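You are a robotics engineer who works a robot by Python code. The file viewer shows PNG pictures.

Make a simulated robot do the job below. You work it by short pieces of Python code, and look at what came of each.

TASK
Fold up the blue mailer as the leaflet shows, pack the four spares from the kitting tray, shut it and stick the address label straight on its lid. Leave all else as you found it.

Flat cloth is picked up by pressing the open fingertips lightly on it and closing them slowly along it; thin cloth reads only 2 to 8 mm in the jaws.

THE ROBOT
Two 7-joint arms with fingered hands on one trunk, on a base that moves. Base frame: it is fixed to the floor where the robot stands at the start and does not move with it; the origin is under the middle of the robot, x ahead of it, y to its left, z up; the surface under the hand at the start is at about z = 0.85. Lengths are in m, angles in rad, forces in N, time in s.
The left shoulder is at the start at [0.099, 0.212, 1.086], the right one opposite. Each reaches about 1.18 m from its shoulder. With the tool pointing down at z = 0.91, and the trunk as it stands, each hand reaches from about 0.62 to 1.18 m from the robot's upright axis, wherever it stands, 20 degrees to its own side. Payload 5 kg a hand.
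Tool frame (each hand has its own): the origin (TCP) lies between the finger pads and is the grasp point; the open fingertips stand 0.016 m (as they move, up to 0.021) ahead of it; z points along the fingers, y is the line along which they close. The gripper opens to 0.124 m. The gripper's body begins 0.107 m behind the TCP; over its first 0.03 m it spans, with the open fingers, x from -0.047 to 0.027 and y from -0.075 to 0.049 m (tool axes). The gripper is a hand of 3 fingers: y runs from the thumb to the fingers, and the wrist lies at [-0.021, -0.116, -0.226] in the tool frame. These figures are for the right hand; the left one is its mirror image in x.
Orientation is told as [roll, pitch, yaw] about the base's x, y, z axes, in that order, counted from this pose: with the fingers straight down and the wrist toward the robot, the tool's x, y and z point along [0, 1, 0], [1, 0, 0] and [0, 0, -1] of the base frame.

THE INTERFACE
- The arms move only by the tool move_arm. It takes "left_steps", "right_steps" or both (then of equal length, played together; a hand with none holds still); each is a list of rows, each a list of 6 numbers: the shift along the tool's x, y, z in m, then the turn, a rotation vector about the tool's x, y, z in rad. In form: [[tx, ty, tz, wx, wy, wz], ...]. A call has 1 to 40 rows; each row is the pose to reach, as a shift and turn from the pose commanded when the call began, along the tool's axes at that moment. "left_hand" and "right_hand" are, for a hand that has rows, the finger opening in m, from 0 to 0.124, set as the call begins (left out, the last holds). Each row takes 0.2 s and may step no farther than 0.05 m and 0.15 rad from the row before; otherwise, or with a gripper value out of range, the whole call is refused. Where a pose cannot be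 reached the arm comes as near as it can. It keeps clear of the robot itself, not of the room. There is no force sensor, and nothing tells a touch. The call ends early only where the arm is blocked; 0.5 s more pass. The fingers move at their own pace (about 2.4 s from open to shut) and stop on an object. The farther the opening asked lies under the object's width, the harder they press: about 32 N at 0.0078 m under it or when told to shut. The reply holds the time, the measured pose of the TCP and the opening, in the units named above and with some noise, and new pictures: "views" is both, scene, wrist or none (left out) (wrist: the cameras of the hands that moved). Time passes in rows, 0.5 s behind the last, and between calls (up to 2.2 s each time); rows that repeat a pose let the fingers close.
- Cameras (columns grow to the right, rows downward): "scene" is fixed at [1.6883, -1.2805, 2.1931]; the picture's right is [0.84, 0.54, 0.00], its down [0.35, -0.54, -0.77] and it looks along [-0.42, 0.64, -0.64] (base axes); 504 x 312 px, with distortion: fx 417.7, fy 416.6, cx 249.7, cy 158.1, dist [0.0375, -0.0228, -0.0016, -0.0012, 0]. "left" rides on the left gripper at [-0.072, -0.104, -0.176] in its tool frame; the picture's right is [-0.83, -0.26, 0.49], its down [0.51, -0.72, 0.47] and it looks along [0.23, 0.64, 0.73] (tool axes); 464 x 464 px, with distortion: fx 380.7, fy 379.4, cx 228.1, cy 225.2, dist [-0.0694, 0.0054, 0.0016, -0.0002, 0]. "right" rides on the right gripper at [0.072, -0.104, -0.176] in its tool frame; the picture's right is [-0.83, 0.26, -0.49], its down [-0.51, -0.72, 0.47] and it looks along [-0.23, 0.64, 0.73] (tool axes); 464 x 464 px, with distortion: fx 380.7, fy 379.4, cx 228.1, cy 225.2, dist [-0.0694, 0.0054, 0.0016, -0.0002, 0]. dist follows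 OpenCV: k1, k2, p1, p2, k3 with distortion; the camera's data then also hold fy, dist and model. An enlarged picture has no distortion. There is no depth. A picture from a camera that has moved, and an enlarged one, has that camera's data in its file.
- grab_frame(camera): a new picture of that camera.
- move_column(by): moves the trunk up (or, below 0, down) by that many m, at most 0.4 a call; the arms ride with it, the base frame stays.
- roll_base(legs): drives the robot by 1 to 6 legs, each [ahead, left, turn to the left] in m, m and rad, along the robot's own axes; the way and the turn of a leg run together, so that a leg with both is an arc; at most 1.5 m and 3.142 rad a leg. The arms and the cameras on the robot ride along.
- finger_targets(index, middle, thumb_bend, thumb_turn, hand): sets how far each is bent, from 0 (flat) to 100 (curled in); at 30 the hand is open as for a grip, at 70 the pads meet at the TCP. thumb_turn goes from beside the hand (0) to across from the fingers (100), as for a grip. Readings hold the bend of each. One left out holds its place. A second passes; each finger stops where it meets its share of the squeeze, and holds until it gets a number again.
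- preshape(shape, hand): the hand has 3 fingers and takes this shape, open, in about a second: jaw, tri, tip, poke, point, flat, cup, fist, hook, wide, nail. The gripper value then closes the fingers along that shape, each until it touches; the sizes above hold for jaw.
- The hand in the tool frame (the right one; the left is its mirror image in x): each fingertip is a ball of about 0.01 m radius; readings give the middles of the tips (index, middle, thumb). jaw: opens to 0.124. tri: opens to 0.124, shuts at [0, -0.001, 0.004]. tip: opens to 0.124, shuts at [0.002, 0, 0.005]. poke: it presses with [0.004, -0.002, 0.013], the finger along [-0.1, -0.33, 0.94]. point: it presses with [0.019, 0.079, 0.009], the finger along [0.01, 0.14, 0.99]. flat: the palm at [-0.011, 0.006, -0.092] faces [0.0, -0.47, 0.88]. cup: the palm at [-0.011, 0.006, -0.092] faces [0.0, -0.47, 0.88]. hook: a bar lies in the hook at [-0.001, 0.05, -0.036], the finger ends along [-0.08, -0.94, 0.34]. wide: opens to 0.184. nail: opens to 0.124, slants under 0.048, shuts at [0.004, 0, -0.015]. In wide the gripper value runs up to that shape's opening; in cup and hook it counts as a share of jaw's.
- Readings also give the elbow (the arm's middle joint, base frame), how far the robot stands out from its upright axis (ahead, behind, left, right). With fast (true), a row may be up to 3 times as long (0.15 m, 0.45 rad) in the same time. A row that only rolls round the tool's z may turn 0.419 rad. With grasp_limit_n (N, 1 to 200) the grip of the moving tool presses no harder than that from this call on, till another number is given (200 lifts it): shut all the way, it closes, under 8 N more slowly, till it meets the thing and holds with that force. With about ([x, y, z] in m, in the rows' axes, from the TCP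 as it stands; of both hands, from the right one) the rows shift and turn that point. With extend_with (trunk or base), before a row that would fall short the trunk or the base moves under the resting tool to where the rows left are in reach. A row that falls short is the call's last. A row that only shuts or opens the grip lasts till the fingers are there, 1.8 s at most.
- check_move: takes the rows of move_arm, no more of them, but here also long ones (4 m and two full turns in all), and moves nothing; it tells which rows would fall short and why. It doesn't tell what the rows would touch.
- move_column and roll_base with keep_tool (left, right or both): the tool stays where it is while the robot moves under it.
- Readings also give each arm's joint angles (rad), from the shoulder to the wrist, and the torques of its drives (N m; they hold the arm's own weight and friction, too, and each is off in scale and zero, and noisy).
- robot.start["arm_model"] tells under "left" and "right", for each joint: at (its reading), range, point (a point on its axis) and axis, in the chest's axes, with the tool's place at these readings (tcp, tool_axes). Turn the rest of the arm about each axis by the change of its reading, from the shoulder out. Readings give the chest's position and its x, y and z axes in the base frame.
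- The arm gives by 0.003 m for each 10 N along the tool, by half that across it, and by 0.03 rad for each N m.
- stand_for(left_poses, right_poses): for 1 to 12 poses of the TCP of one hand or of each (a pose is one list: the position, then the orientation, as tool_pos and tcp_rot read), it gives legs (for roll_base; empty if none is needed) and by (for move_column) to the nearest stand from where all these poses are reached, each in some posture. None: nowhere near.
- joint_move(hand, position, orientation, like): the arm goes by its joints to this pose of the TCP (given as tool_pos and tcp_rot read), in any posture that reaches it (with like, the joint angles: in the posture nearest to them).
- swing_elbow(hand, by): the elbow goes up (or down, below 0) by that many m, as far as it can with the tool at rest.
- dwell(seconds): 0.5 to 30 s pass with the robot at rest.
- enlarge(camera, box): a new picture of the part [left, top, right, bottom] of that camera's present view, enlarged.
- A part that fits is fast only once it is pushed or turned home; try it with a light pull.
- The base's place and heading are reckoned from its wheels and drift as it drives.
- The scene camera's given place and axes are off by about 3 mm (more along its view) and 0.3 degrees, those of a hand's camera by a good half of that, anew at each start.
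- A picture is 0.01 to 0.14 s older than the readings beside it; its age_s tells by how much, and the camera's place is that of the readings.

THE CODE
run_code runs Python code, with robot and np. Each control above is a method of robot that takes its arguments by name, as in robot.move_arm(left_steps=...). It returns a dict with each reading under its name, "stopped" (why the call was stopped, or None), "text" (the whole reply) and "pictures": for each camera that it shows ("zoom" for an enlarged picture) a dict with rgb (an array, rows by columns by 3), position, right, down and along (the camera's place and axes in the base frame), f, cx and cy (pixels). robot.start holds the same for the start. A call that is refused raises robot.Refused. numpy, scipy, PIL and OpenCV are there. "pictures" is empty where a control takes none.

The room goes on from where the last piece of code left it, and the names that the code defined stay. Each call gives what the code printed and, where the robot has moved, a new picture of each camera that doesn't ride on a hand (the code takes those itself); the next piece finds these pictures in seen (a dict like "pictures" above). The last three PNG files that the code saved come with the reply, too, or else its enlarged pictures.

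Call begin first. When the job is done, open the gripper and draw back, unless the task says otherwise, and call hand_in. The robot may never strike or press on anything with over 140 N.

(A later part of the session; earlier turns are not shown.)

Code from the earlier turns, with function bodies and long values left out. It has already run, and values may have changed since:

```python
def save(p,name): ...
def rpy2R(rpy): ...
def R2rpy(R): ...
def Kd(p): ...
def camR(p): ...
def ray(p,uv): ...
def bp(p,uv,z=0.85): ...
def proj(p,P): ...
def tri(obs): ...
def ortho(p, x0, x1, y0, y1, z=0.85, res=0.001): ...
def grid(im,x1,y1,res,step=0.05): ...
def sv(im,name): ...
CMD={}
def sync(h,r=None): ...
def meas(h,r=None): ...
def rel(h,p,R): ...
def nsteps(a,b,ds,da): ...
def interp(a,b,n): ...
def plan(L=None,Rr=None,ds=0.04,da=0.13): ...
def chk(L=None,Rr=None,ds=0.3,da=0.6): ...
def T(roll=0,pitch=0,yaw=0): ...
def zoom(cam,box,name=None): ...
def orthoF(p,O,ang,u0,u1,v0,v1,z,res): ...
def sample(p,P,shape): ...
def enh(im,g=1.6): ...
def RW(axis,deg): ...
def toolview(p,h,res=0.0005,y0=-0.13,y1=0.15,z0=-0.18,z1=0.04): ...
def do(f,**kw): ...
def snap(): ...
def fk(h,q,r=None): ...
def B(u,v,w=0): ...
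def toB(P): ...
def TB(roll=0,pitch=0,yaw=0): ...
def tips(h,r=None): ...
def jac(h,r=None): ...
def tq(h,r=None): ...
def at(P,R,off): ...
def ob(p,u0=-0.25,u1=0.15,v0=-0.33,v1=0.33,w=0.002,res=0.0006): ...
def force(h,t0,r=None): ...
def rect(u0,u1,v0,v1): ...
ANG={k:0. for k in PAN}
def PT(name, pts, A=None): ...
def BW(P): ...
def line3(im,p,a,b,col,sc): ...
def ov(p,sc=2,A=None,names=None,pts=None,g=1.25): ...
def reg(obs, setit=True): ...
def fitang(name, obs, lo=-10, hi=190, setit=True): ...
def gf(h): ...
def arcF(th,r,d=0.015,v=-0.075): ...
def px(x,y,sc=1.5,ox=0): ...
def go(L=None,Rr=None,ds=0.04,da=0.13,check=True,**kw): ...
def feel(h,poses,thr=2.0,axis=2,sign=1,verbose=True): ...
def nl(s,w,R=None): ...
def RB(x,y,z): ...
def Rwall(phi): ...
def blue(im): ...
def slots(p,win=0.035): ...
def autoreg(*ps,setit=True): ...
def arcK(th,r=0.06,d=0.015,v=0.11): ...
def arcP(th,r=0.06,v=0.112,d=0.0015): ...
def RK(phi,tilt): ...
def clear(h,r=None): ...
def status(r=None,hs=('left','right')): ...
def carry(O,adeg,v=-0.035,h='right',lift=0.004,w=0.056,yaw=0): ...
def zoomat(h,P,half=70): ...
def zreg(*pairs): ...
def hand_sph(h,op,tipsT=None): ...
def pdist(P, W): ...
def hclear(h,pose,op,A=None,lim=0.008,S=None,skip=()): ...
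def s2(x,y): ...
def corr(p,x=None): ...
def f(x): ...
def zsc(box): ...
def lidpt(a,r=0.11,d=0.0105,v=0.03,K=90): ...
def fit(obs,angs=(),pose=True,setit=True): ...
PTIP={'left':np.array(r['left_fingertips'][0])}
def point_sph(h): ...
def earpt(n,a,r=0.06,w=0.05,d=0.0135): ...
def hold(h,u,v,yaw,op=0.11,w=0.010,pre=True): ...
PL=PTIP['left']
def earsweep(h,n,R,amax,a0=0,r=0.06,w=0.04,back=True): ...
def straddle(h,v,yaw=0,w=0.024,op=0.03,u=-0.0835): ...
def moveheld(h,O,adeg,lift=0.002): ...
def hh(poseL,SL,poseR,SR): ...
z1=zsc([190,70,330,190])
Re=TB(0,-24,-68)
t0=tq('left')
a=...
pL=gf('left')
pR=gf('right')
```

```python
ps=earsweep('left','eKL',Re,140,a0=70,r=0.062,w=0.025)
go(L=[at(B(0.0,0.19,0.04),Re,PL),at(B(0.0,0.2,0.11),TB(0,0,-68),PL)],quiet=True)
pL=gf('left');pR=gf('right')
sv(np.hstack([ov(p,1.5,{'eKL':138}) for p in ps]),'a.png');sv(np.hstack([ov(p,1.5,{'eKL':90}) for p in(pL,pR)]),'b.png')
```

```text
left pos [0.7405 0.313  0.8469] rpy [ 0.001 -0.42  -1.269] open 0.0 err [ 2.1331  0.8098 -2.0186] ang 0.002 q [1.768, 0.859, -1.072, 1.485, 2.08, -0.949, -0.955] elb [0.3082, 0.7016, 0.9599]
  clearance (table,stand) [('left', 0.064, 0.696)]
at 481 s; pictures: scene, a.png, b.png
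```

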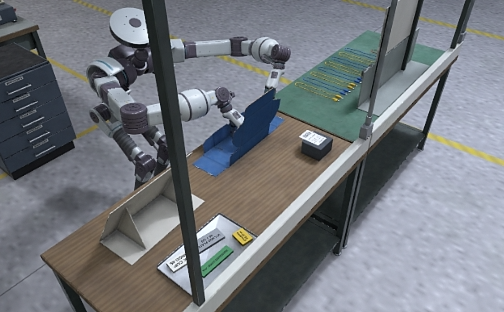

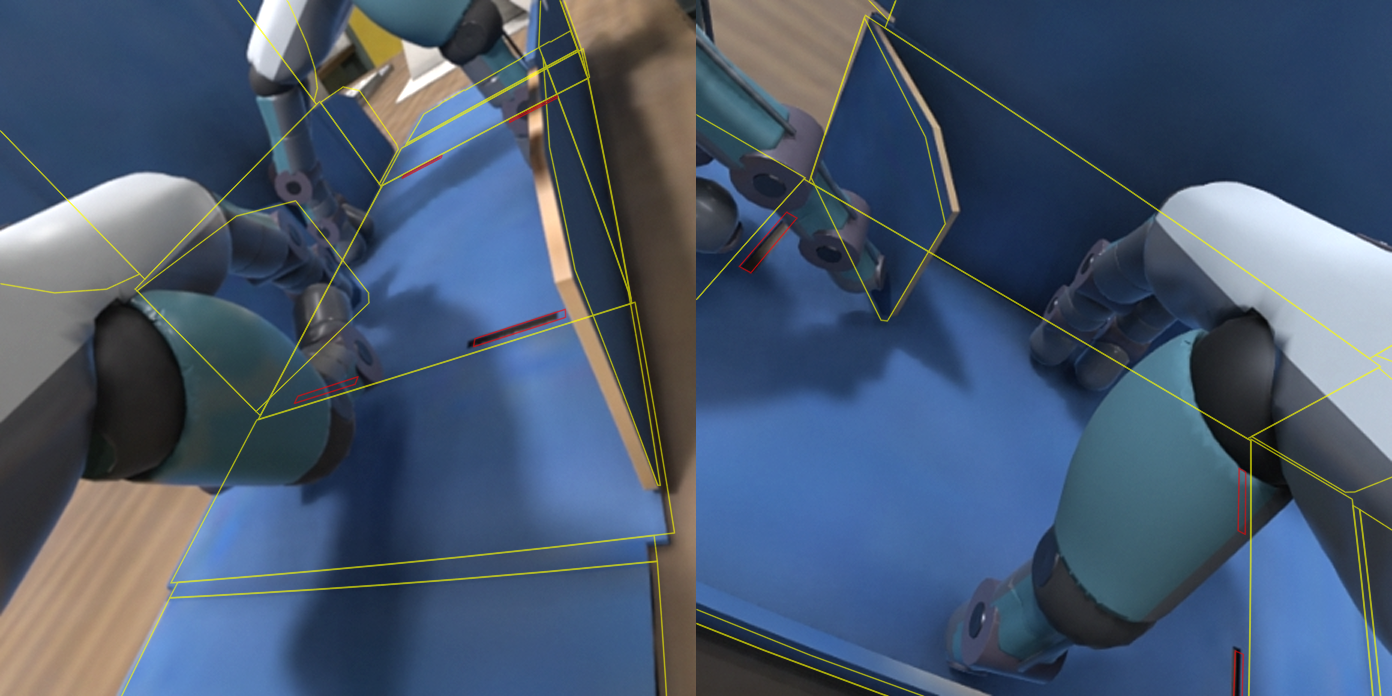

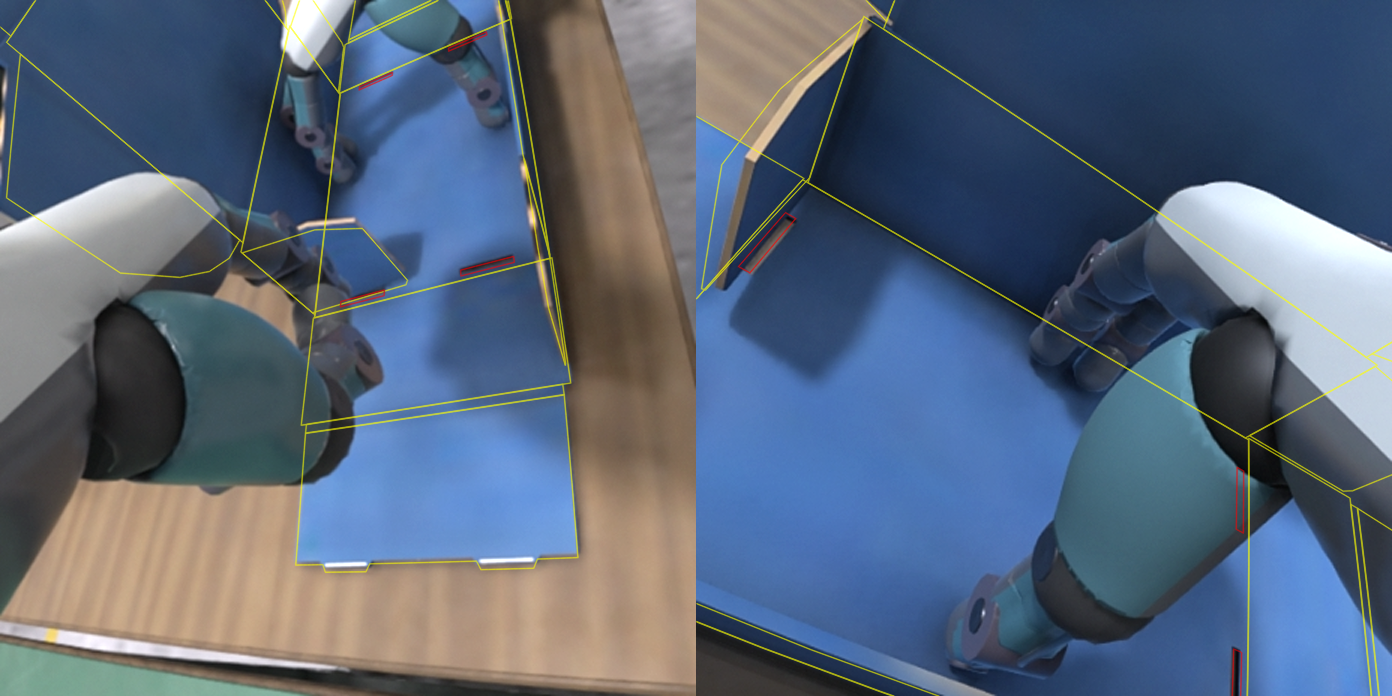

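```python
fitang('eKL',[(pR,px(752,160,ox=696),(.145,.203)),(pL,px(355,221),(.145,.203))])
q=toB(CMD['right'][0])
go(Rr=[(B(q[0]-0.003,q[1],0.026),None),(B(-0.002,-0.005,0.026),TB())],ds=0.006,quiet=True)
go(Rr=[(B(-0.008,-0.005,0.026),TB())],rh=0.07,ds=0.002,quiet=True)
go(Rr=[(B(-0.014,-0.005,0.024),TB()),(B(-0.014,-0.005,0.010),TB()),(B(-0.019,-0.005,0.010),TB())],ds=0.004)
print(toB(tips('right')))
ps=zreg(('left',1),('left',-1),('right',1))
pL=gf('left');pR=gf('right');z1=zsc([190,70,330,190])
sv(np.hstack([ov(p,1.5) for p in(pL,pR)]),'a.png');sv(ov(z1,2),'b.png')
```

```text
eKL 94.5 res mm 4.5
right pos [0.684  0.1507 0.8682] rpy [ 0.003 -0.005 -0.078] open 0.0698 err [ 1.7268 -1.5543  8.2   ] ang 0.006 q [2.316, 0.541, -1.707, 1.868, 0.993, -1.382, 1.496] elb [0.4189, -0.281, 1.1367]
  clearance (table,stand) [('right', 0.136, 0.239)]
[[ 0.0274  0.0021  0.0136]
 [ 0.0298 -0.0212  0.0131]
 [-0.0612 -0.0066  0.0159]]
slots [(-0.044, 0.122), (0.044, -0.122), (0.044, 0.122)]
O [0.7021 0.1547] a -4.702594857489159 shift [ 0.0005 -0.0009] res mm [0.6519 0.6243 0.8146]
at 486 s; pictures: scene, a.png, b.png
```

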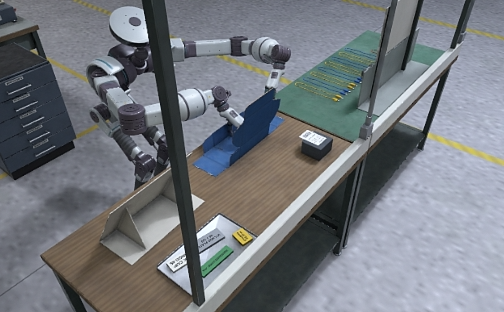

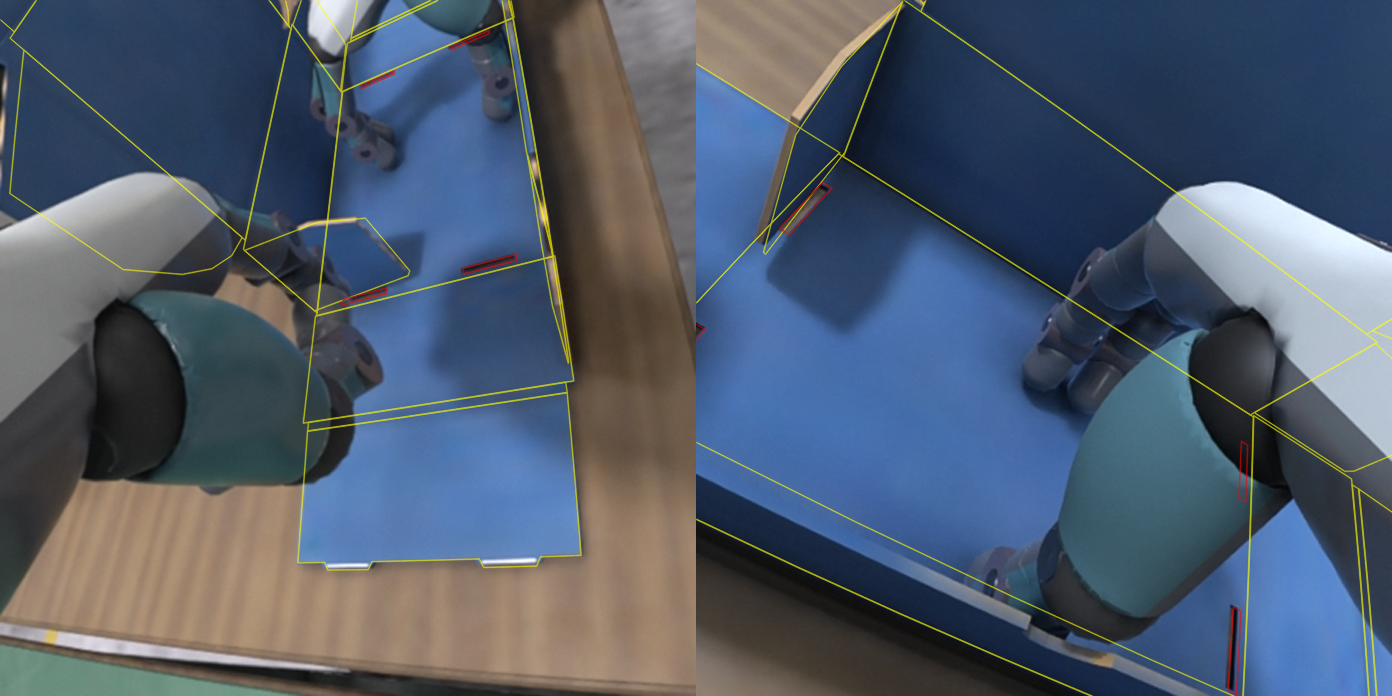

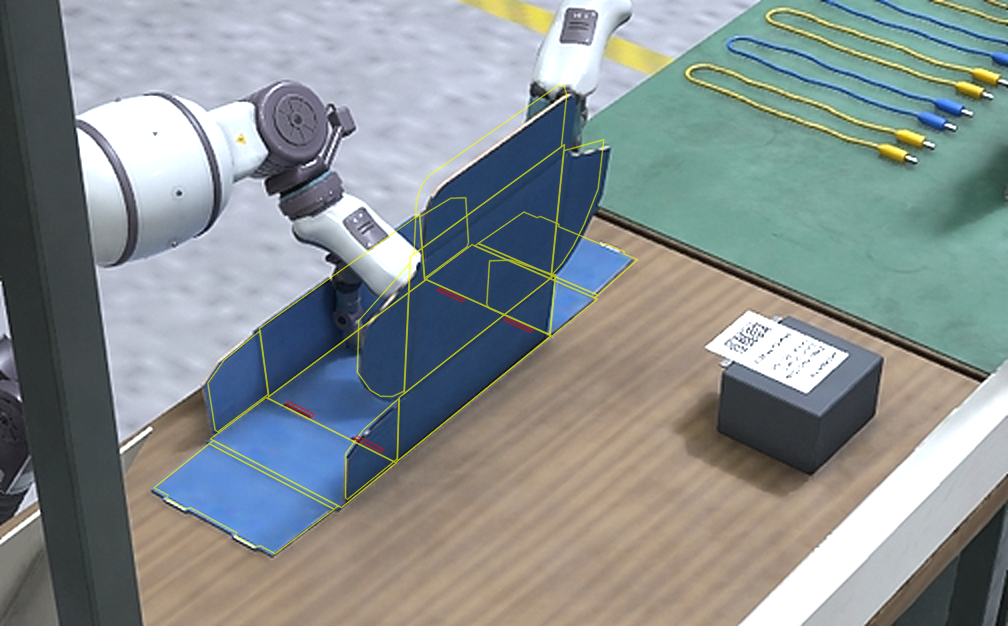

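```python
ANG['F']=85;ANG['K']=85.5
go(L=[at(B(-0.06,0.24,0.13),Re,PL),at(B(-0.115,0.21,0.11),Re,PL),at(earpt('eFL',-14,r=0.064,w=0.025),Re,PL)],ds=0.025)
def earstep(h,n,R,As,r=0.063,w=0.025):
    k='Rr' if h=='right' else 'L';t0=tq(h)
    for a in As:
        P=earpt(n,a,r,w)
        go(**{k:[at(P,R,PTIP[h])]},ds=0.007,quiet=True,check=False)
        d=toB(tips(h))[0]-toB(P)
        print(a,(-force(h,t0)).round(1),(d*1000).round(1))
        if np.linalg.norm(d)>0.008: print('too much');return False
    return True
if earstep('left','eFL',Re,[0,15,30,45,60,75,90]):
    ps=earsweep('left','eFL',Re,140,a0=100,r=0.062,w=0.025)
    go(L=[at(B(-0.0,0.19,0.04),Re,PL),at(B(0.0,0.2,0.11),TB(0,0,-68),PL)],quiet=True)
pL=gf('left');pR=gf('right')
sv(np.hstack([ov(p,1.5,{'eFL':138}) for p in ps[:2]]),'a.png');sv(np.hstack([ov(p,1.5,{'eFL':94}) for p in(pL,pR)]),'b.png')
```

```text
left pos [0.6039 0.4215 0.8414] rpy [-0.003 -0.418 -1.269] open 0.0 err [ 2.2731  1.0843 -2.3397] ang 0.004 q [1.609, 1.223, -1.025, 1.791, 2.257, -0.902, -1.072] elb [0.1646, 0.7995, 0.9947]
  clearance (table,stand) [('left', 0.06, 0.807)]
0 [-2.6  0.3 -0.5] [ 2.1  0.7 -2.1]
15 [-3.   1.1 -1.7] [ 0.7 -0.2 -0.9]
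30 [-6.5  2.9 -0.9] [-0.1 -0.4 -3.5]
45 [-5.6  3.8 -1.6] [ 2.2  0.4 -0.7]
60 [-8.9  5.9 -3.5] [ 2.2 -1.   0.1]
75 [-8.3  5.9 -2.8] [ 0.5 -2.3 -0.3]
90 [-6.4  6.8 -5. ] [ 1.3  1.1 -1.4]
left pos [0.6744 0.3169 0.8494] rpy [-0.001 -0.418 -1.264] open 0.1191 err [ 2.5664  0.2395 -1.2055] ang 0.003 q [1.73, 0.991, -1.087, 1.7, 2.075, -0.864, -0.88] elb [0.2629, 0.7413, 0.9691]
  clearance (table,stand) [('left', 0.067, 0.7)]
at 503 s; pictures: scene, a.png, b.png
```

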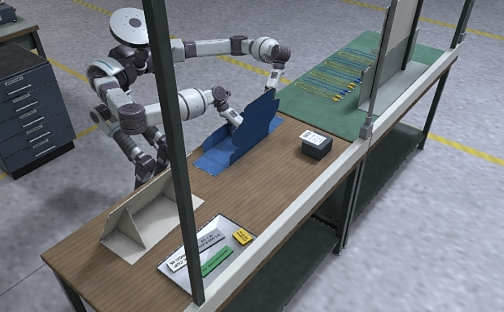

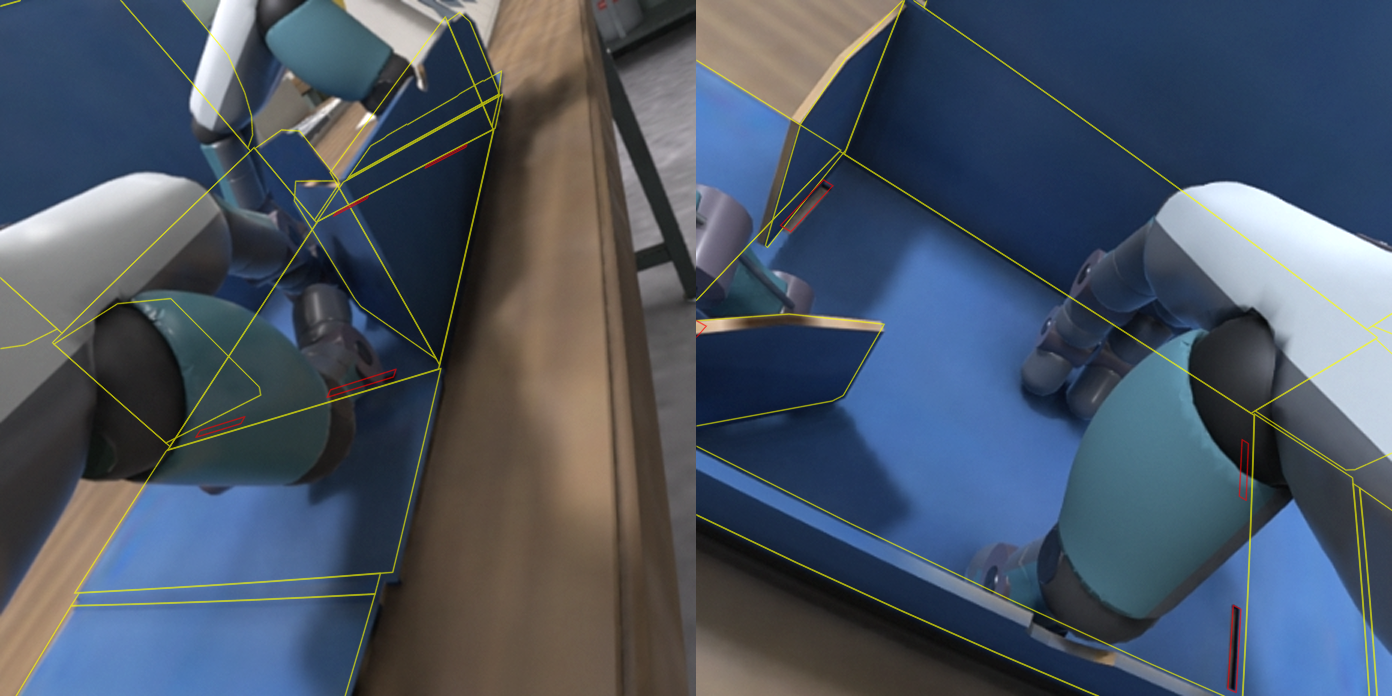

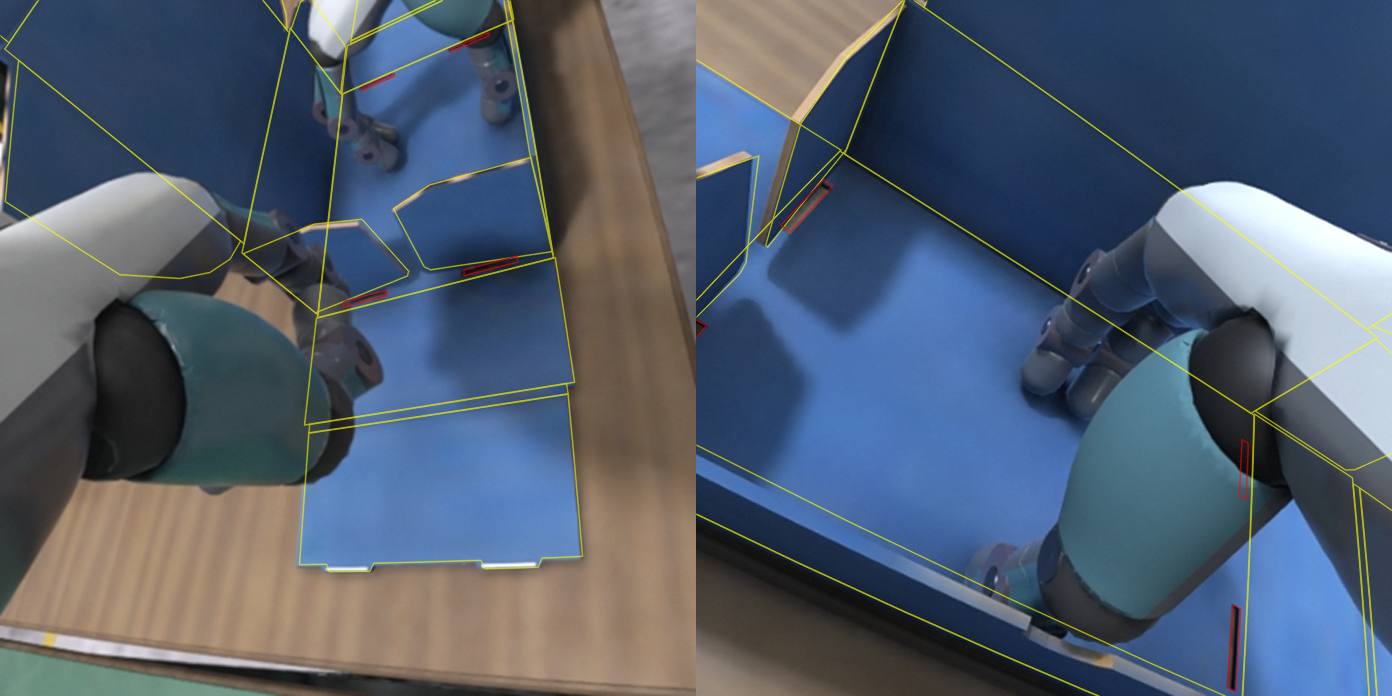

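```python
ANG['eFL']=94
q=toB(CMD['right'][0])
go(Rr=[(B(q[0]+0.002,q[1],0.03),None)],ds=0.006,quiet=True)
go(Rr=[(B(-0.008,q[1],0.035),None)],rh=0.045,ds=0.003,quiet=True)
go(Rr=[(B(-0.008,q[1],0.13),None),(B(-0.08,-0.2,0.17),TB(0,0,50))],L=[at(B(0.0,0.2,0.17),TB(0,0,-68),PL),(B(-0.06,0.15,0.18),TB(0,0,-20))])
do('preshape',shape='point',hand='right');do('preshape',shape='jaw',hand='left');r=do('dwell',seconds=1)
print(r['right_fingertips']);PR=PTIP['right']
for yw,pt in[(60,-22),(54,-22)]:
  Re=TB(0,pt,yw)
  for n in('eKR','eFR'):
    for a in(-12,10,50,90,120,140):
        A={n:max(a,0)}
        if n=='eFR':A['eKR']=94
        ps=at(earpt(n,a,0.065,0.025),Re,PR)
        print(yw,n,a,hclear('right',ps,0,A,S=point_sph('right'),lim=0.008),'|',[x for x in hclear('right',ps,0,A,S=point_sph('right'),lim=0.06).split() if 'stand' in x])
```

```text
left pos [0.657  0.3074 1.0295] rpy [ 0.001 -0.007 -0.432] open 0.1191 err [ 2.4223 -1.7369 -0.5   ] ang 0.007 q [2.279, 0.916, -1.312, 1.916, 1.374, -1.311, 0.592] elb [0.3109, 0.7172, 1.1245]
right pos [ 0.6066 -0.0408  1.0205] rpy [0.003 0.001 0.793] open 0.0435 err [ 0.6493 -2.7548  0.5   ] ang 0.004 q [2.407, 1.059, -1.485, 1.963, 1.682, -1.138, 0.152] elb [0.2568, -0.4635, 1.1487]
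  clearance (table,stand) [('left', 0.296, 0.625), ('right', 0.286, 0.222)]
[[0.0187, 0.0774, -0.0002], [-0.013, -0.0092, -0.069], [0.0231, 0.0373, -0.0324]]
60 eKR -12 wrist/stand:-17 idx1/eKR:-0 idx2/eKR:0 | ['wrist/stand:-17', 'palm/stand:52', 'cam/stand:57']
60 eKR 10 idx2/eKR:-7 idx1/eKR:-2 idxT/eKR:-0 wrist/stand:0 | ['wrist/stand:0', 'palm/stand:42']
60 eKR 50 idxT/eKR:-0 idx2/eKR:1 | ['wrist/stand:41']
60 eKR 90 idxT/eKR:-0 idx2/eKR:4 | []
60 eKR 120 idxT/eKR:-0 idx2/eKR:5 | []
60 eKR 140 idxT/eKR:-0 idx2/eKR:5 | []
60 eFR -12  | []
60 eFR 10 idxT/eFR:0 idx2/eFR:1 | []
60 eFR 50 idxT/eFR:-0 idx2/eFR:3 | []
60 eFR 90 idxT/eFR:-0 idx2/eFR:4 | []
60 eFR 120 idxT/eFR:0 idx2/eFR:3 | []
60 eFR 140 idxT/eFR:-0 idx2/eFR:2 thT/eFR:4 th2/eFR:6 idx1/eFR:7 | []
54 eKR -12 idx1/eKR:-3 idx2/eKR:-3 thT/eKR:7 wrist/stand:7 | ['wrist/stand:7', 'palm/stand:55']
54 eKR 10 idx2/eKR:-8 idx1/eKR:-3 idxT/eKR:-0 | ['wrist/stand:24', 'palm/stand:50']
54 eKR 50 idxT/eKR:-0 idx2/eKR:0 | []
54 eKR 90 idxT/eKR:-0 idx2/eKR:4 | []
54 eKR 120 idxT/eKR:-0 idx2/eKR:5 | []
54 eKR 140 idxT/eKR:-0 idx2/eKR:5 | []
54 eFR -12  | []
54 eFR 10 idxT/eFR:0 idx2/eFR:1 | []
54 eFR 50 idxT/eFR:-0 idx2/eFR:4 | []
54 eFR 90 idxT/eFR:-0 idx2/eFR:4 | []
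54 eFR 120 idxT/eFR:0 idx2/eFR:2 | []
54 eFR 140 th2/eFR:-1 thT/eFR:-0 idxT/eFR:-0 idx2/eFR:1 th2/F:2 idx1/eFR:5 | []
at 513 s; pictures: scene
```

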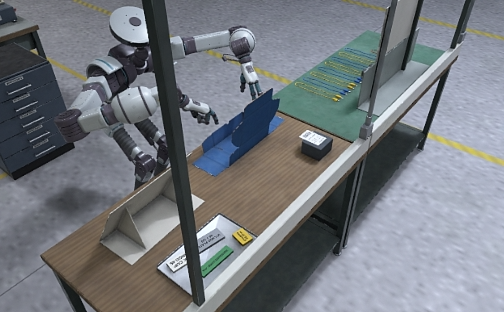

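```python
def release(h,op=0.03,up=0.11):
    k='Rr' if h=='right' else 'L';hk='rh' if h=='right' else 'lh'
    go(**{k:[(None,None)],hk:op},quiet=True)
    go(**{k:[(CMD[h][0]+[0,0,up],None)]},ds=0.025,quiet=True)
go(Rr=[(B(-0.12,-0.26,0.2),TB(0,0,40))],quiet=True)
p=straddle('left',0.0,w=0.028)
moveheld('left',[0.705,0.16],-25)
release('left')
go(Rr=[at(B(0.02,-0.2,0.15),TB(0,0,75),PR)])
ps=zreg(('right',1),('right',-1),('left',-1))
pL=gf('left');pR=gf('right');z1=zsc([190,70,330,190])
sv(np.hstack([ov(p,1.5) for p in(pL,pR)]),'a.png');sv(ov(z1,2),'b.png')
```

```text
left pos [0.6202 0.1618 0.8753] rpy [ 0.001 -0.003 -0.079] open 0.0006 err [ 1.3408  0.2316 -2.7   ] ang 0.004 q [2.142, 0.648, -1.504, 2.054, 0.92, -1.463, 1.34] elb [0.3973, 0.6223, 1.077]
  clearance (table,stand) [('left', 0.144, 0.452)]
right pos [ 0.6051 -0.1012  0.9989] rpy [ 0.    -0.005  0.872] open 0.1188 err [ 1.8723 -0.3916 -0.8   ] ang 0.005 q [2.339, 1.159, -1.457, 1.932, 1.766, -1.131, -0.087] elb [0.2173, -0.4878, 1.1273]
  clearance (table,stand) [('right', 0.266, 0.175)]
slots [(0.044, 0.122), (-0.044, 0.122), (0.044, -0.122), (-0.044, -0.122), (0.044, -0.122)]
O [0.7028 0.1625] a -23.5957180056038 shift [-0.0031  0.0014] res mm [1.6707 1.8276 0.5744 1.8096 2.5682]
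at 531 s; pictures: scene, a.png, b.png
```

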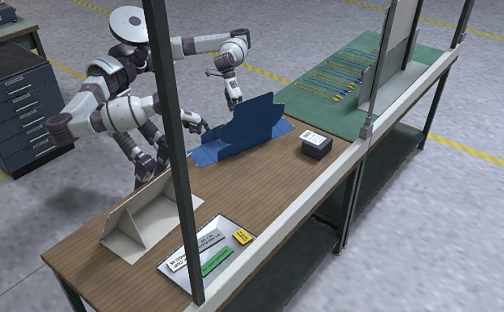

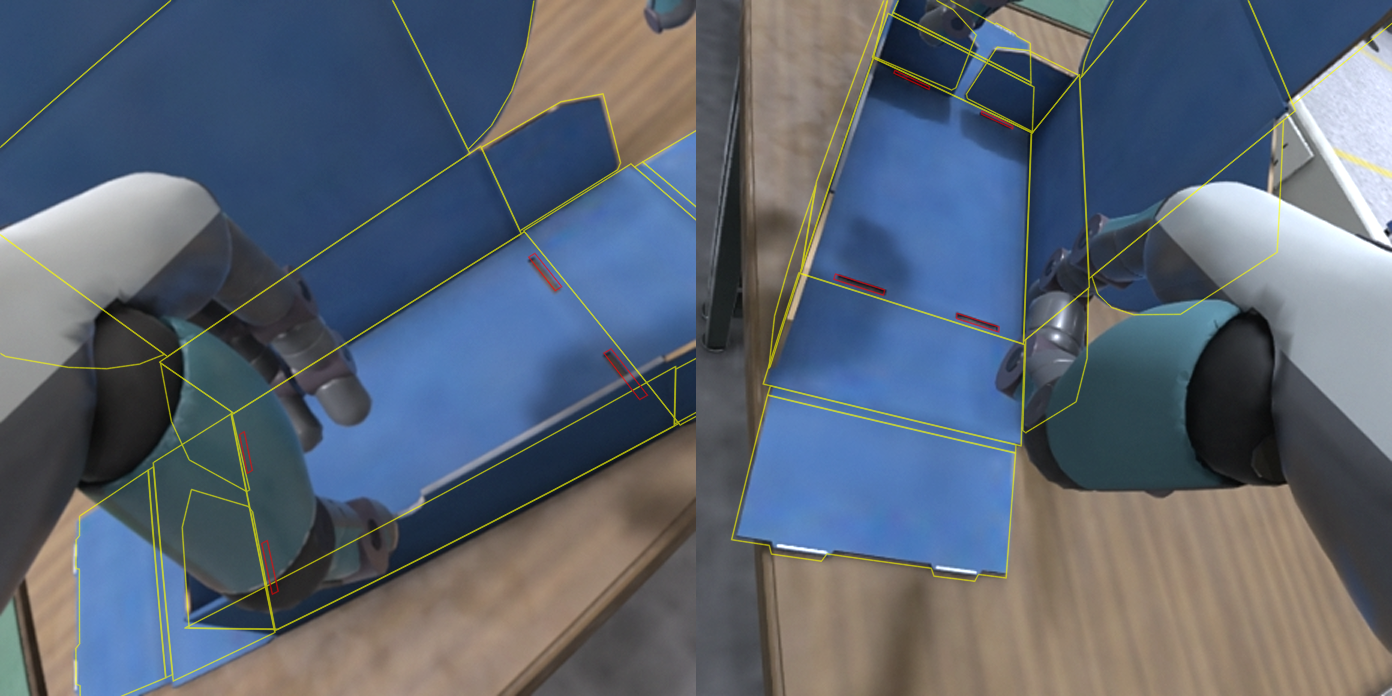

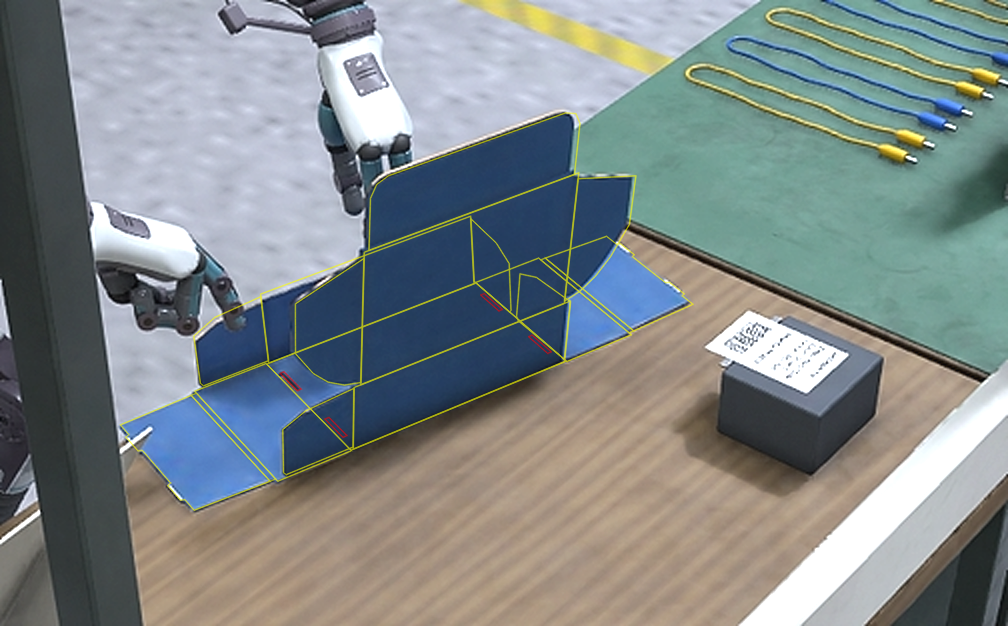

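```python
ANG['F']=90;ANG['K']=86
go(L=[(B(-0.006,0.005,0.125),TB()),(B(-0.006,0.005,0.03),TB())],lh=0.04,ds=0.025,quiet=True)
go(L=[(B(0.002,0.005,0.026),TB())],lh=0.095,ds=0.002,quiet=True)
go(L=[(B(0.002,0.005,0.010),TB()),(B(0.0095,0.005,0.010),TB())],ds=0.004)
ps=zreg(('right',-1),('left',-1),('right',1))
Re=TB(0,-24,66)
for a in(-12,10,50): print(hclear('right',at(earpt('eKR',a,0.065,0.025),Re,PR),0,{'eKR':max(a,0)},S=point_sph('right'),lim=0.03))
go(Rr=[at(B(0.05,-0.26,0.12),Re,PR),at(B(0.108,-0.245,0.1),Re,PR),at(B(0.11,-0.232,0.035),Re,PR),at(earpt('eKR',-12,r=0.066,w=0.025),Re,PR)],ds=0.025)
pL=gf('left');pR=gf('right');z1=zsc([170,90,310,200])
sv(np.hstack([ov(p,1.5) for p in(pL,pR)]),'a.png');sv(ov(z1,2),'b.png')
```

```text
left pos [0.7127 0.1643 0.8665] rpy [ 0.006 -0.014 -0.412] open 0.0945 err [-0.8125  1.006   6.5   ] ang 0.015 q [2.124, 0.637, -1.496, 1.784, 1.056, -1.14, 0.822] elb [0.3988, 0.6162, 1.0724]
  clearance (table,stand) [('left', 0.134, 0.456)]
slots [(0.044, -0.122), (-0.044, -0.122), (0.044, -0.122), (0.044, 0.122)]
O [0.7074 0.1615] a -23.978371922127934 shift [0.0046 0.0009] res mm [0.1907 1.8291 2.609  1.2867]
idx1/eKR:2 idx2/eKR:3 thT/eKR:12 idxT/eKR:13 idxT/table:16 th2/IR:17 mid/table:19 th2/table:20 idxT/SR:25 th1/IR:27 th2/eKR:28 mid/IR:28 th2/pR:28 thT/IR:29 thT/pR:30
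idx2/eKR:-5 idxT/eKR:0 idx1/eKR:1 idxT/SR:14 idxT/table:17 mid/IR:18 th2/IR:18 thT/eKR:20 idxT/pR:21 mid/table:21 th2/table:21 idxT/IR:24 idx2/SR:29 th1/IR:29 thT/IR:29
idxT/eKR:-0 idx2/eKR:2 idx1/eKR:12 idxT/SR:17 idxT/table:20 mid/IR:21 th2/IR:21 mid/table:24 th2/table:24 th2/pR:27 th2/SR:30
right pos [ 0.6933 -0.1143  0.8436] rpy [ 0.001 -0.421  0.729] open 0.1188 err [ 0.8099  1.2252 -0.7866] ang 0.005 q [2.051, 1.218, -1.588, 1.861, 1.672, -0.38, -0.216] elb [0.1955, -0.5009, 1.0642]
  clearance (table,stand) [('right', 0.062, 0.041)]
at 539 s; pictures: scene, a.png, b.png
```

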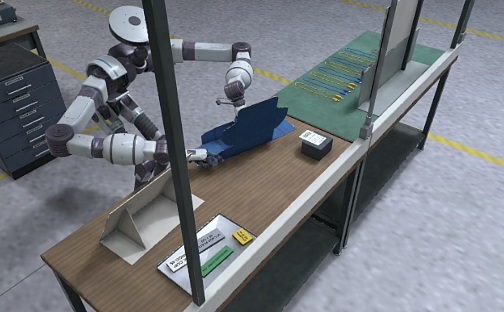

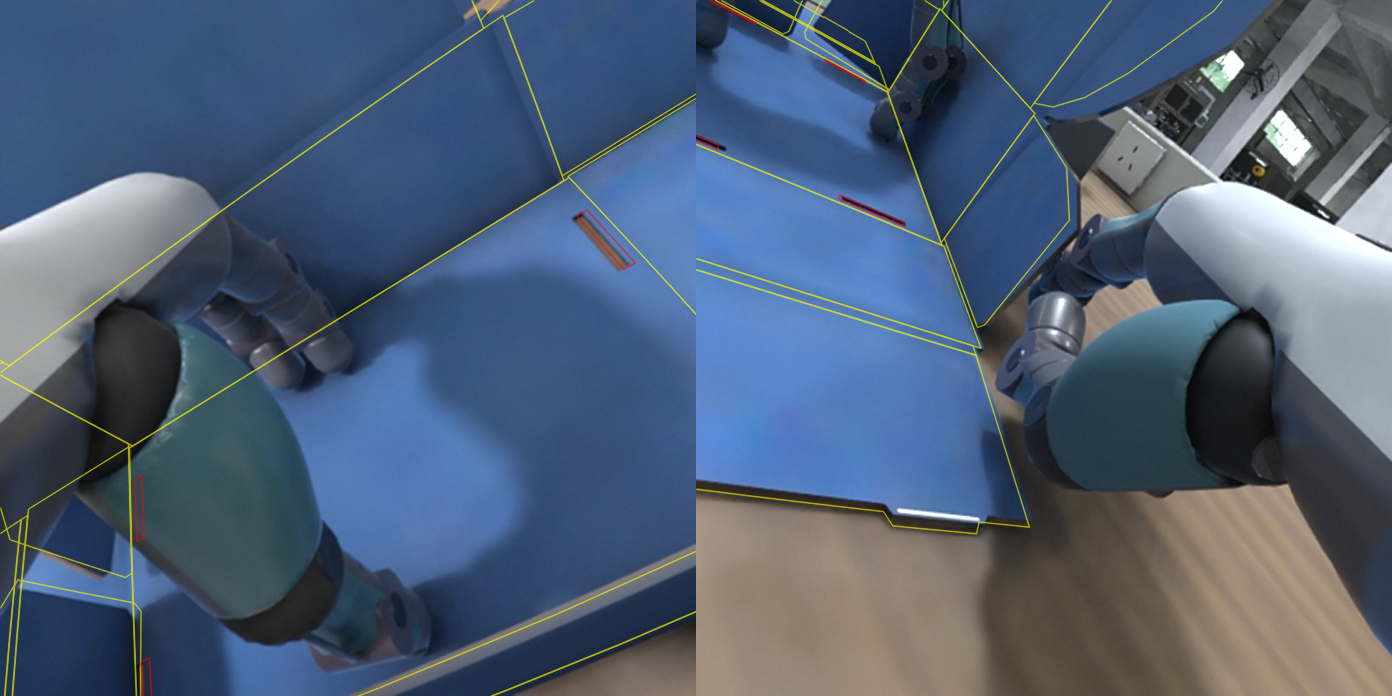

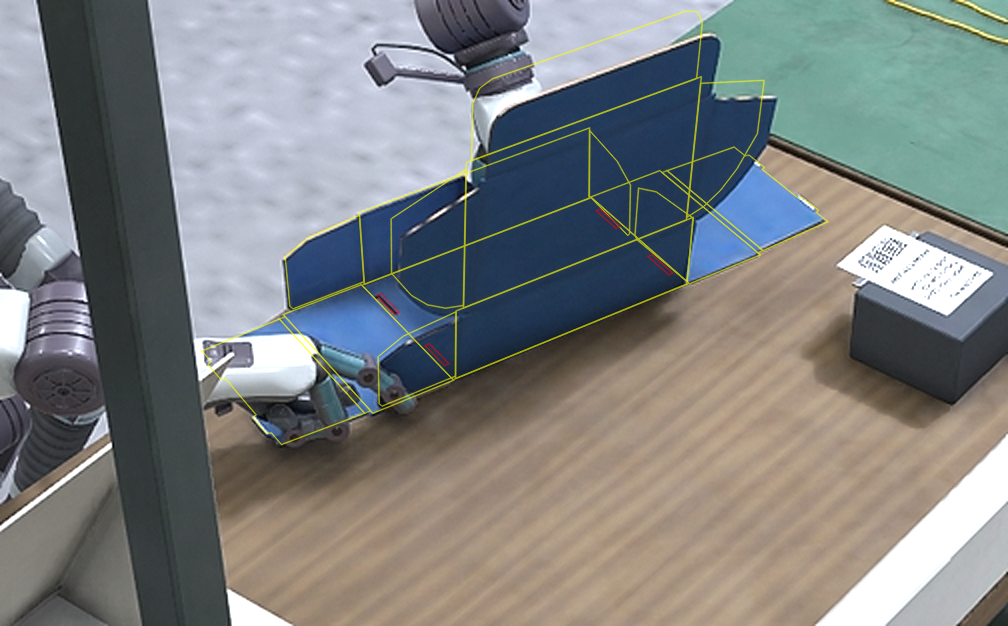

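```python
ANG['K']=82
if earstep('right','eKR',Re,[0,15,30,45,60,75,90]):
    ps=earsweep('right','eKR',Re,140,a0=100,r=0.062,w=0.025)
    go(Rr=[at(B(0.0,-0.19,0.04),Re,PR),at(B(0.0,-0.2,0.11),TB(0,0,68),PR)],quiet=True)
pL=gf('left');pR=gf('right')
sv(np.hstack([ov(p,1.5,{'eKR':138}) for p in ps[:2]]),'a.png');sv(np.hstack([ov(p,1.5,{'eKR':94}) for p in(pL,pR)]),'b.png')
```

```text
0 [ 0.9 -1.1  0.2] [ 2.1 -1.2  0.5]
15 [-6.3 -3.1  3.7] [ 1.8  0.6 -1.8]
30 [-3.4 -1.7  3.3] [ 2.   0.3 -1.1]
45 [-0.9 -3.1  4. ] [ 1.9 -0.6 -0.9]
60 [-0.9 -1.2  4.2] [ 0.8  0.5 -0.3]
75 [1.9 0.6 2.7] [ 1.2 -0.7 -0.8]
90 [ 1.  -2.1  1.7] [-0.2 -0.5  0.1]
right pos [0.6647 0.0057 0.853 ] rpy [ 0.003 -0.419  0.728] open 0.0 err [-0.2861 -1.0749 -0.0683] ang 0.005 q [2.019, 1.1, -1.541, 2.021, 1.056, -0.463, 0.449] elb [0.2375, -0.4733, 1.0526]
  clearance (table,stand) [('right', 0.07, 0.151)]
at 554 s; pictures: scene, a.png, b.png
```

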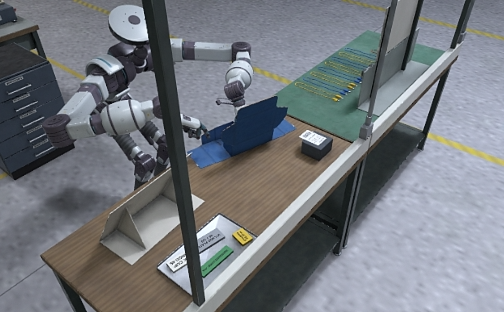

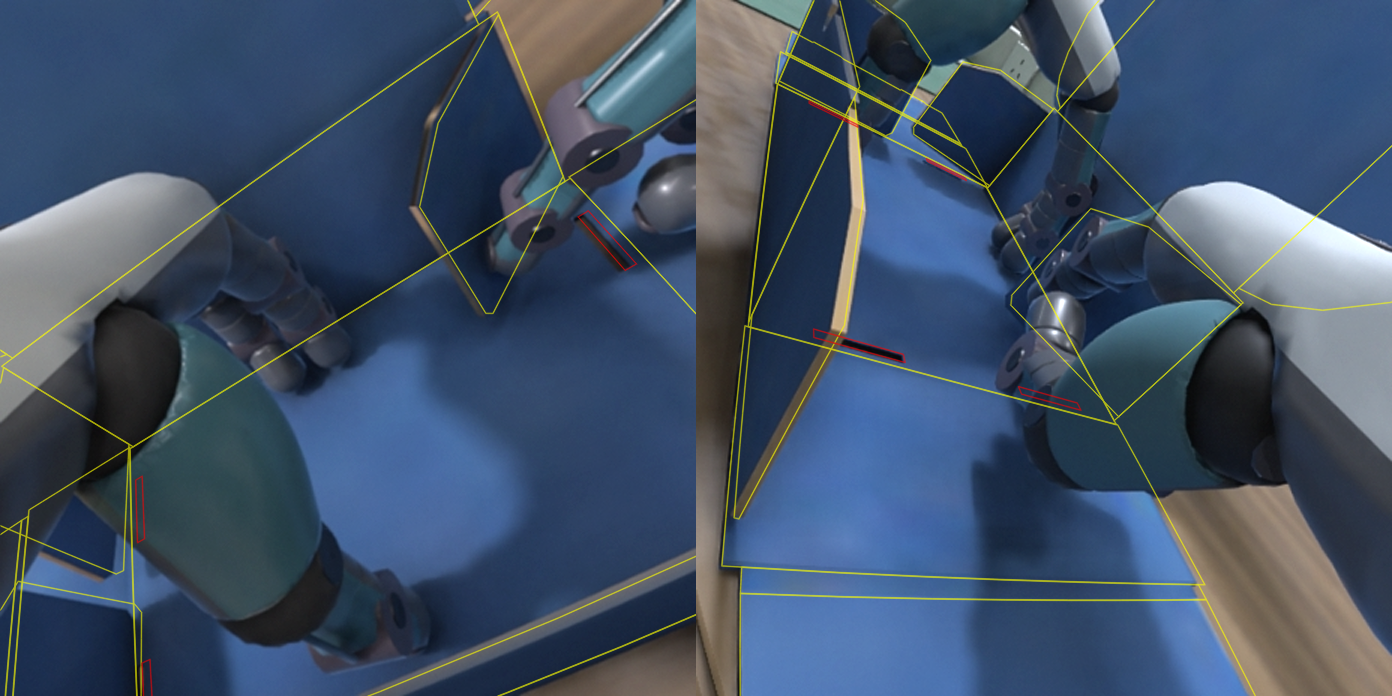

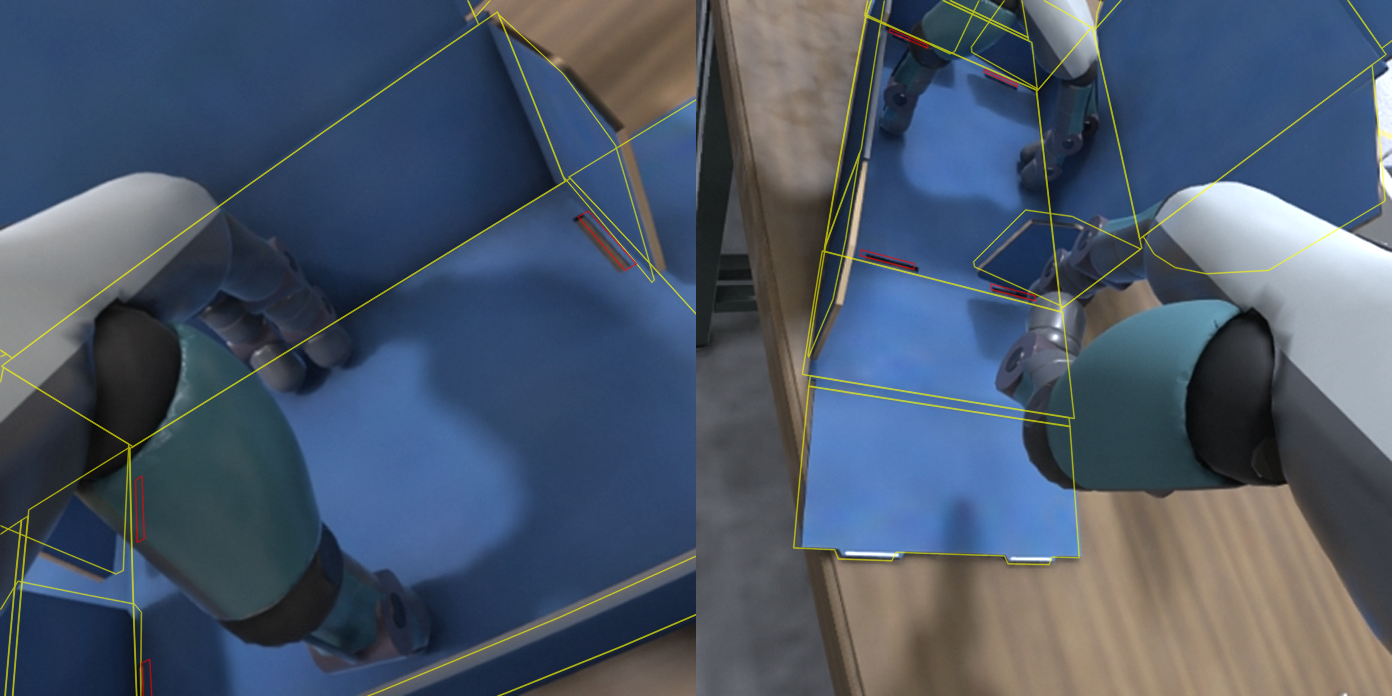

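```python
fitang('eKR',[(pL,px(621,131),(.145,-.203)),(pR,px(1031,222,ox=696),(.145,-.203))])
go(Rr=[at(B(0.0,-0.19,0.04),Re,PR),at(earpt('eKR',75,0.062,0.025),Re,PR)],quiet=True)
ps=earsweep('right','eKR',Re,148,a0=85,r=0.062,w=0.025)
go(Rr=[at(B(0.0,-0.19,0.04),Re,PR),at(B(0.0,-0.2,0.11),TB(0,0,68),PR)],quiet=True)
p0=gf('left')
q=toB(CMD['left'][0])
go(L=[(B(q[0]-0.003,q[1],0.026),None),(B(-0.002,0.005,0.026),TB())],ds=0.006,quiet=True)
go(L=[(B(-0.008,0.005,0.026),TB())],lh=0.07,ds=0.002,quiet=True)
go(L=[(B(-0.013,0.005,0.024),TB()),(B(-0.013,0.005,0.010),TB()),(B(-0.019,0.005,0.010),TB())],ds=0.004)
ps=zreg(('right',-1),('left',-1),('right',1))
pL=gf('left');pR=gf('right')
sv(np.hstack([ov(p,1.5,{'eKR':94,'F':86}) for p in(pL,pR)]),'b.png')
```

```text
eKR 90.0 res mm 4.0
right pos [0.6729 0.0092 0.8531] rpy [ 0.003 -0.43   0.74 ] open 0.1191 err [-0.1015 -1.2419  0.8516] ang 0.014 q [2.03, 1.084, -1.557, 1.998, 1.066, -0.443, 0.435] elb [0.2505, -0.4701, 1.0502]
  clearance (table,stand) [('right', 0.066, 0.148)]
left pos [0.6957 0.1723 0.8684] rpy [ 0.001 -0.004 -0.421] open 0.0681 err [ 3.6498 -1.4517  8.4   ] ang 0.005 q [2.142, 0.67, -1.51, 1.836, 1.073, -1.143, 0.834] elb [0.3913, 0.6313, 1.0764]
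  clearance (table,stand) [('left', 0.136, 0.467)]
slots [(-0.044, -0.122), (0.044, 0.122)]
O [0.71  0.161] a -23.049838581291556 shift [0.0026 0.0007] res mm [0.4691 0.7233]
at 568 s; pictures: scene, b.png
```

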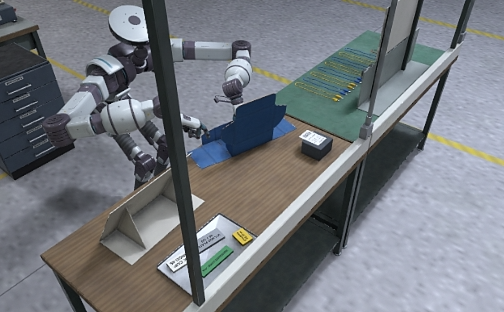

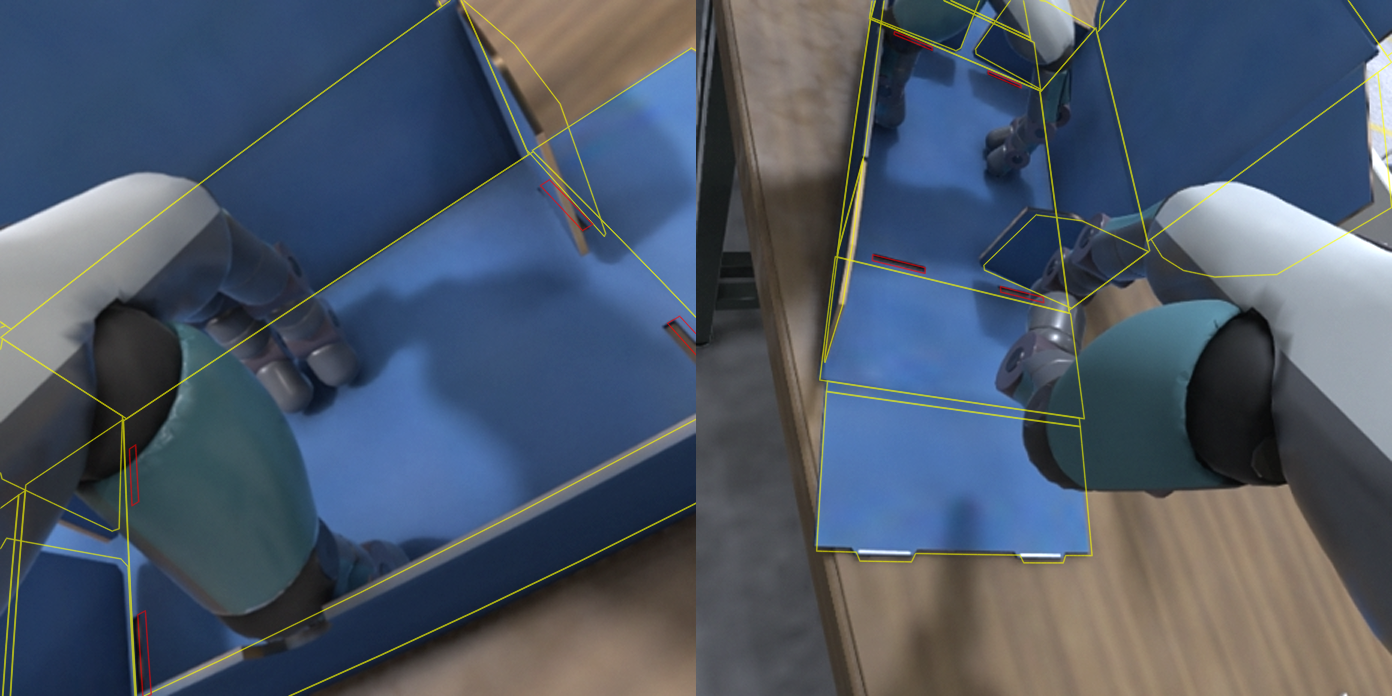

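```python
ANG['K']=85;ANG['F']=86;ANG['eKR']=100
Re=TB(0,-24,74)
go(Rr=[at(B(-0.06,-0.24,0.13),Re,PR),at(B(-0.115,-0.21,0.11),Re,PR),at(earpt('eFR',-14,r=0.064,w=0.025),Re,PR)],ds=0.025)
if earstep('right','eFR',Re,[0,15,30,45,60,75,90]):
    ps=earsweep('right','eFR',Re,142,a0=100,r=0.062,w=0.025)
    go(Rr=[at(B(-0.0,-0.19,0.04),Re,PR),at(B(0.0,-0.2,0.11),TB(0,0,74),PR)],quiet=True)
pL=gf('left');pR=gf('right')
sv(np.hstack([ov(p,1.5,{'eFR':140}) for p in ps[:2]]),'a.png');sv(np.hstack([ov(p,1.5,{'eFR':94}) for p in(pL,pR)]),'b.png')
```

```text
right pos [ 0.5047 -0.0284  0.8424] rpy [ 0.001 -0.422  0.886] open 0.1191 err [ 0.0668  2.6398 -1.8712] ang 0.004 q [2.033, 1.395, -1.641, 2.321, 1.255, -0.358, 0.155] elb [0.1118, -0.5289, 1.0732]
  clearance (table,stand) [('right', 0.093, 0.203)]
0 [-4.3 -1.6  2.9] [2.8 2.3 0.4]
15 [-4.  -0.4  1.1] [ 0.2  1.4 -1.3]
30 [-3.1  1.4  1.2] [ 0.7 -0.9 -1.3]
45 [-6.5 -2.5 -0.9] [ 0.7  0.5 -1. ]
60 [-5.4  0.1 -2.5] [-0.5  1.9 -0.5]
75 [-5.8 -2.1 -2.9] [-0.7  0.5 -1.4]
90 [-4.5 -1.1 -5.4] [ 0.6  1.6 -0.2]
right pos [0.6138 0.0299 0.8502] rpy [ 0.002 -0.422  0.884] open 0.0002 err [-0.782  -0.2772  0.5303] ang 0.006 q [2.068, 1.127, -1.611, 2.093, 1.244, -0.403, 0.229] elb [0.2327, -0.4768, 1.0577]
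  clearance (table,stand) [('right', 0.068, 0.174)]
at 585 s; pictures: scene, a.png, b.png
```

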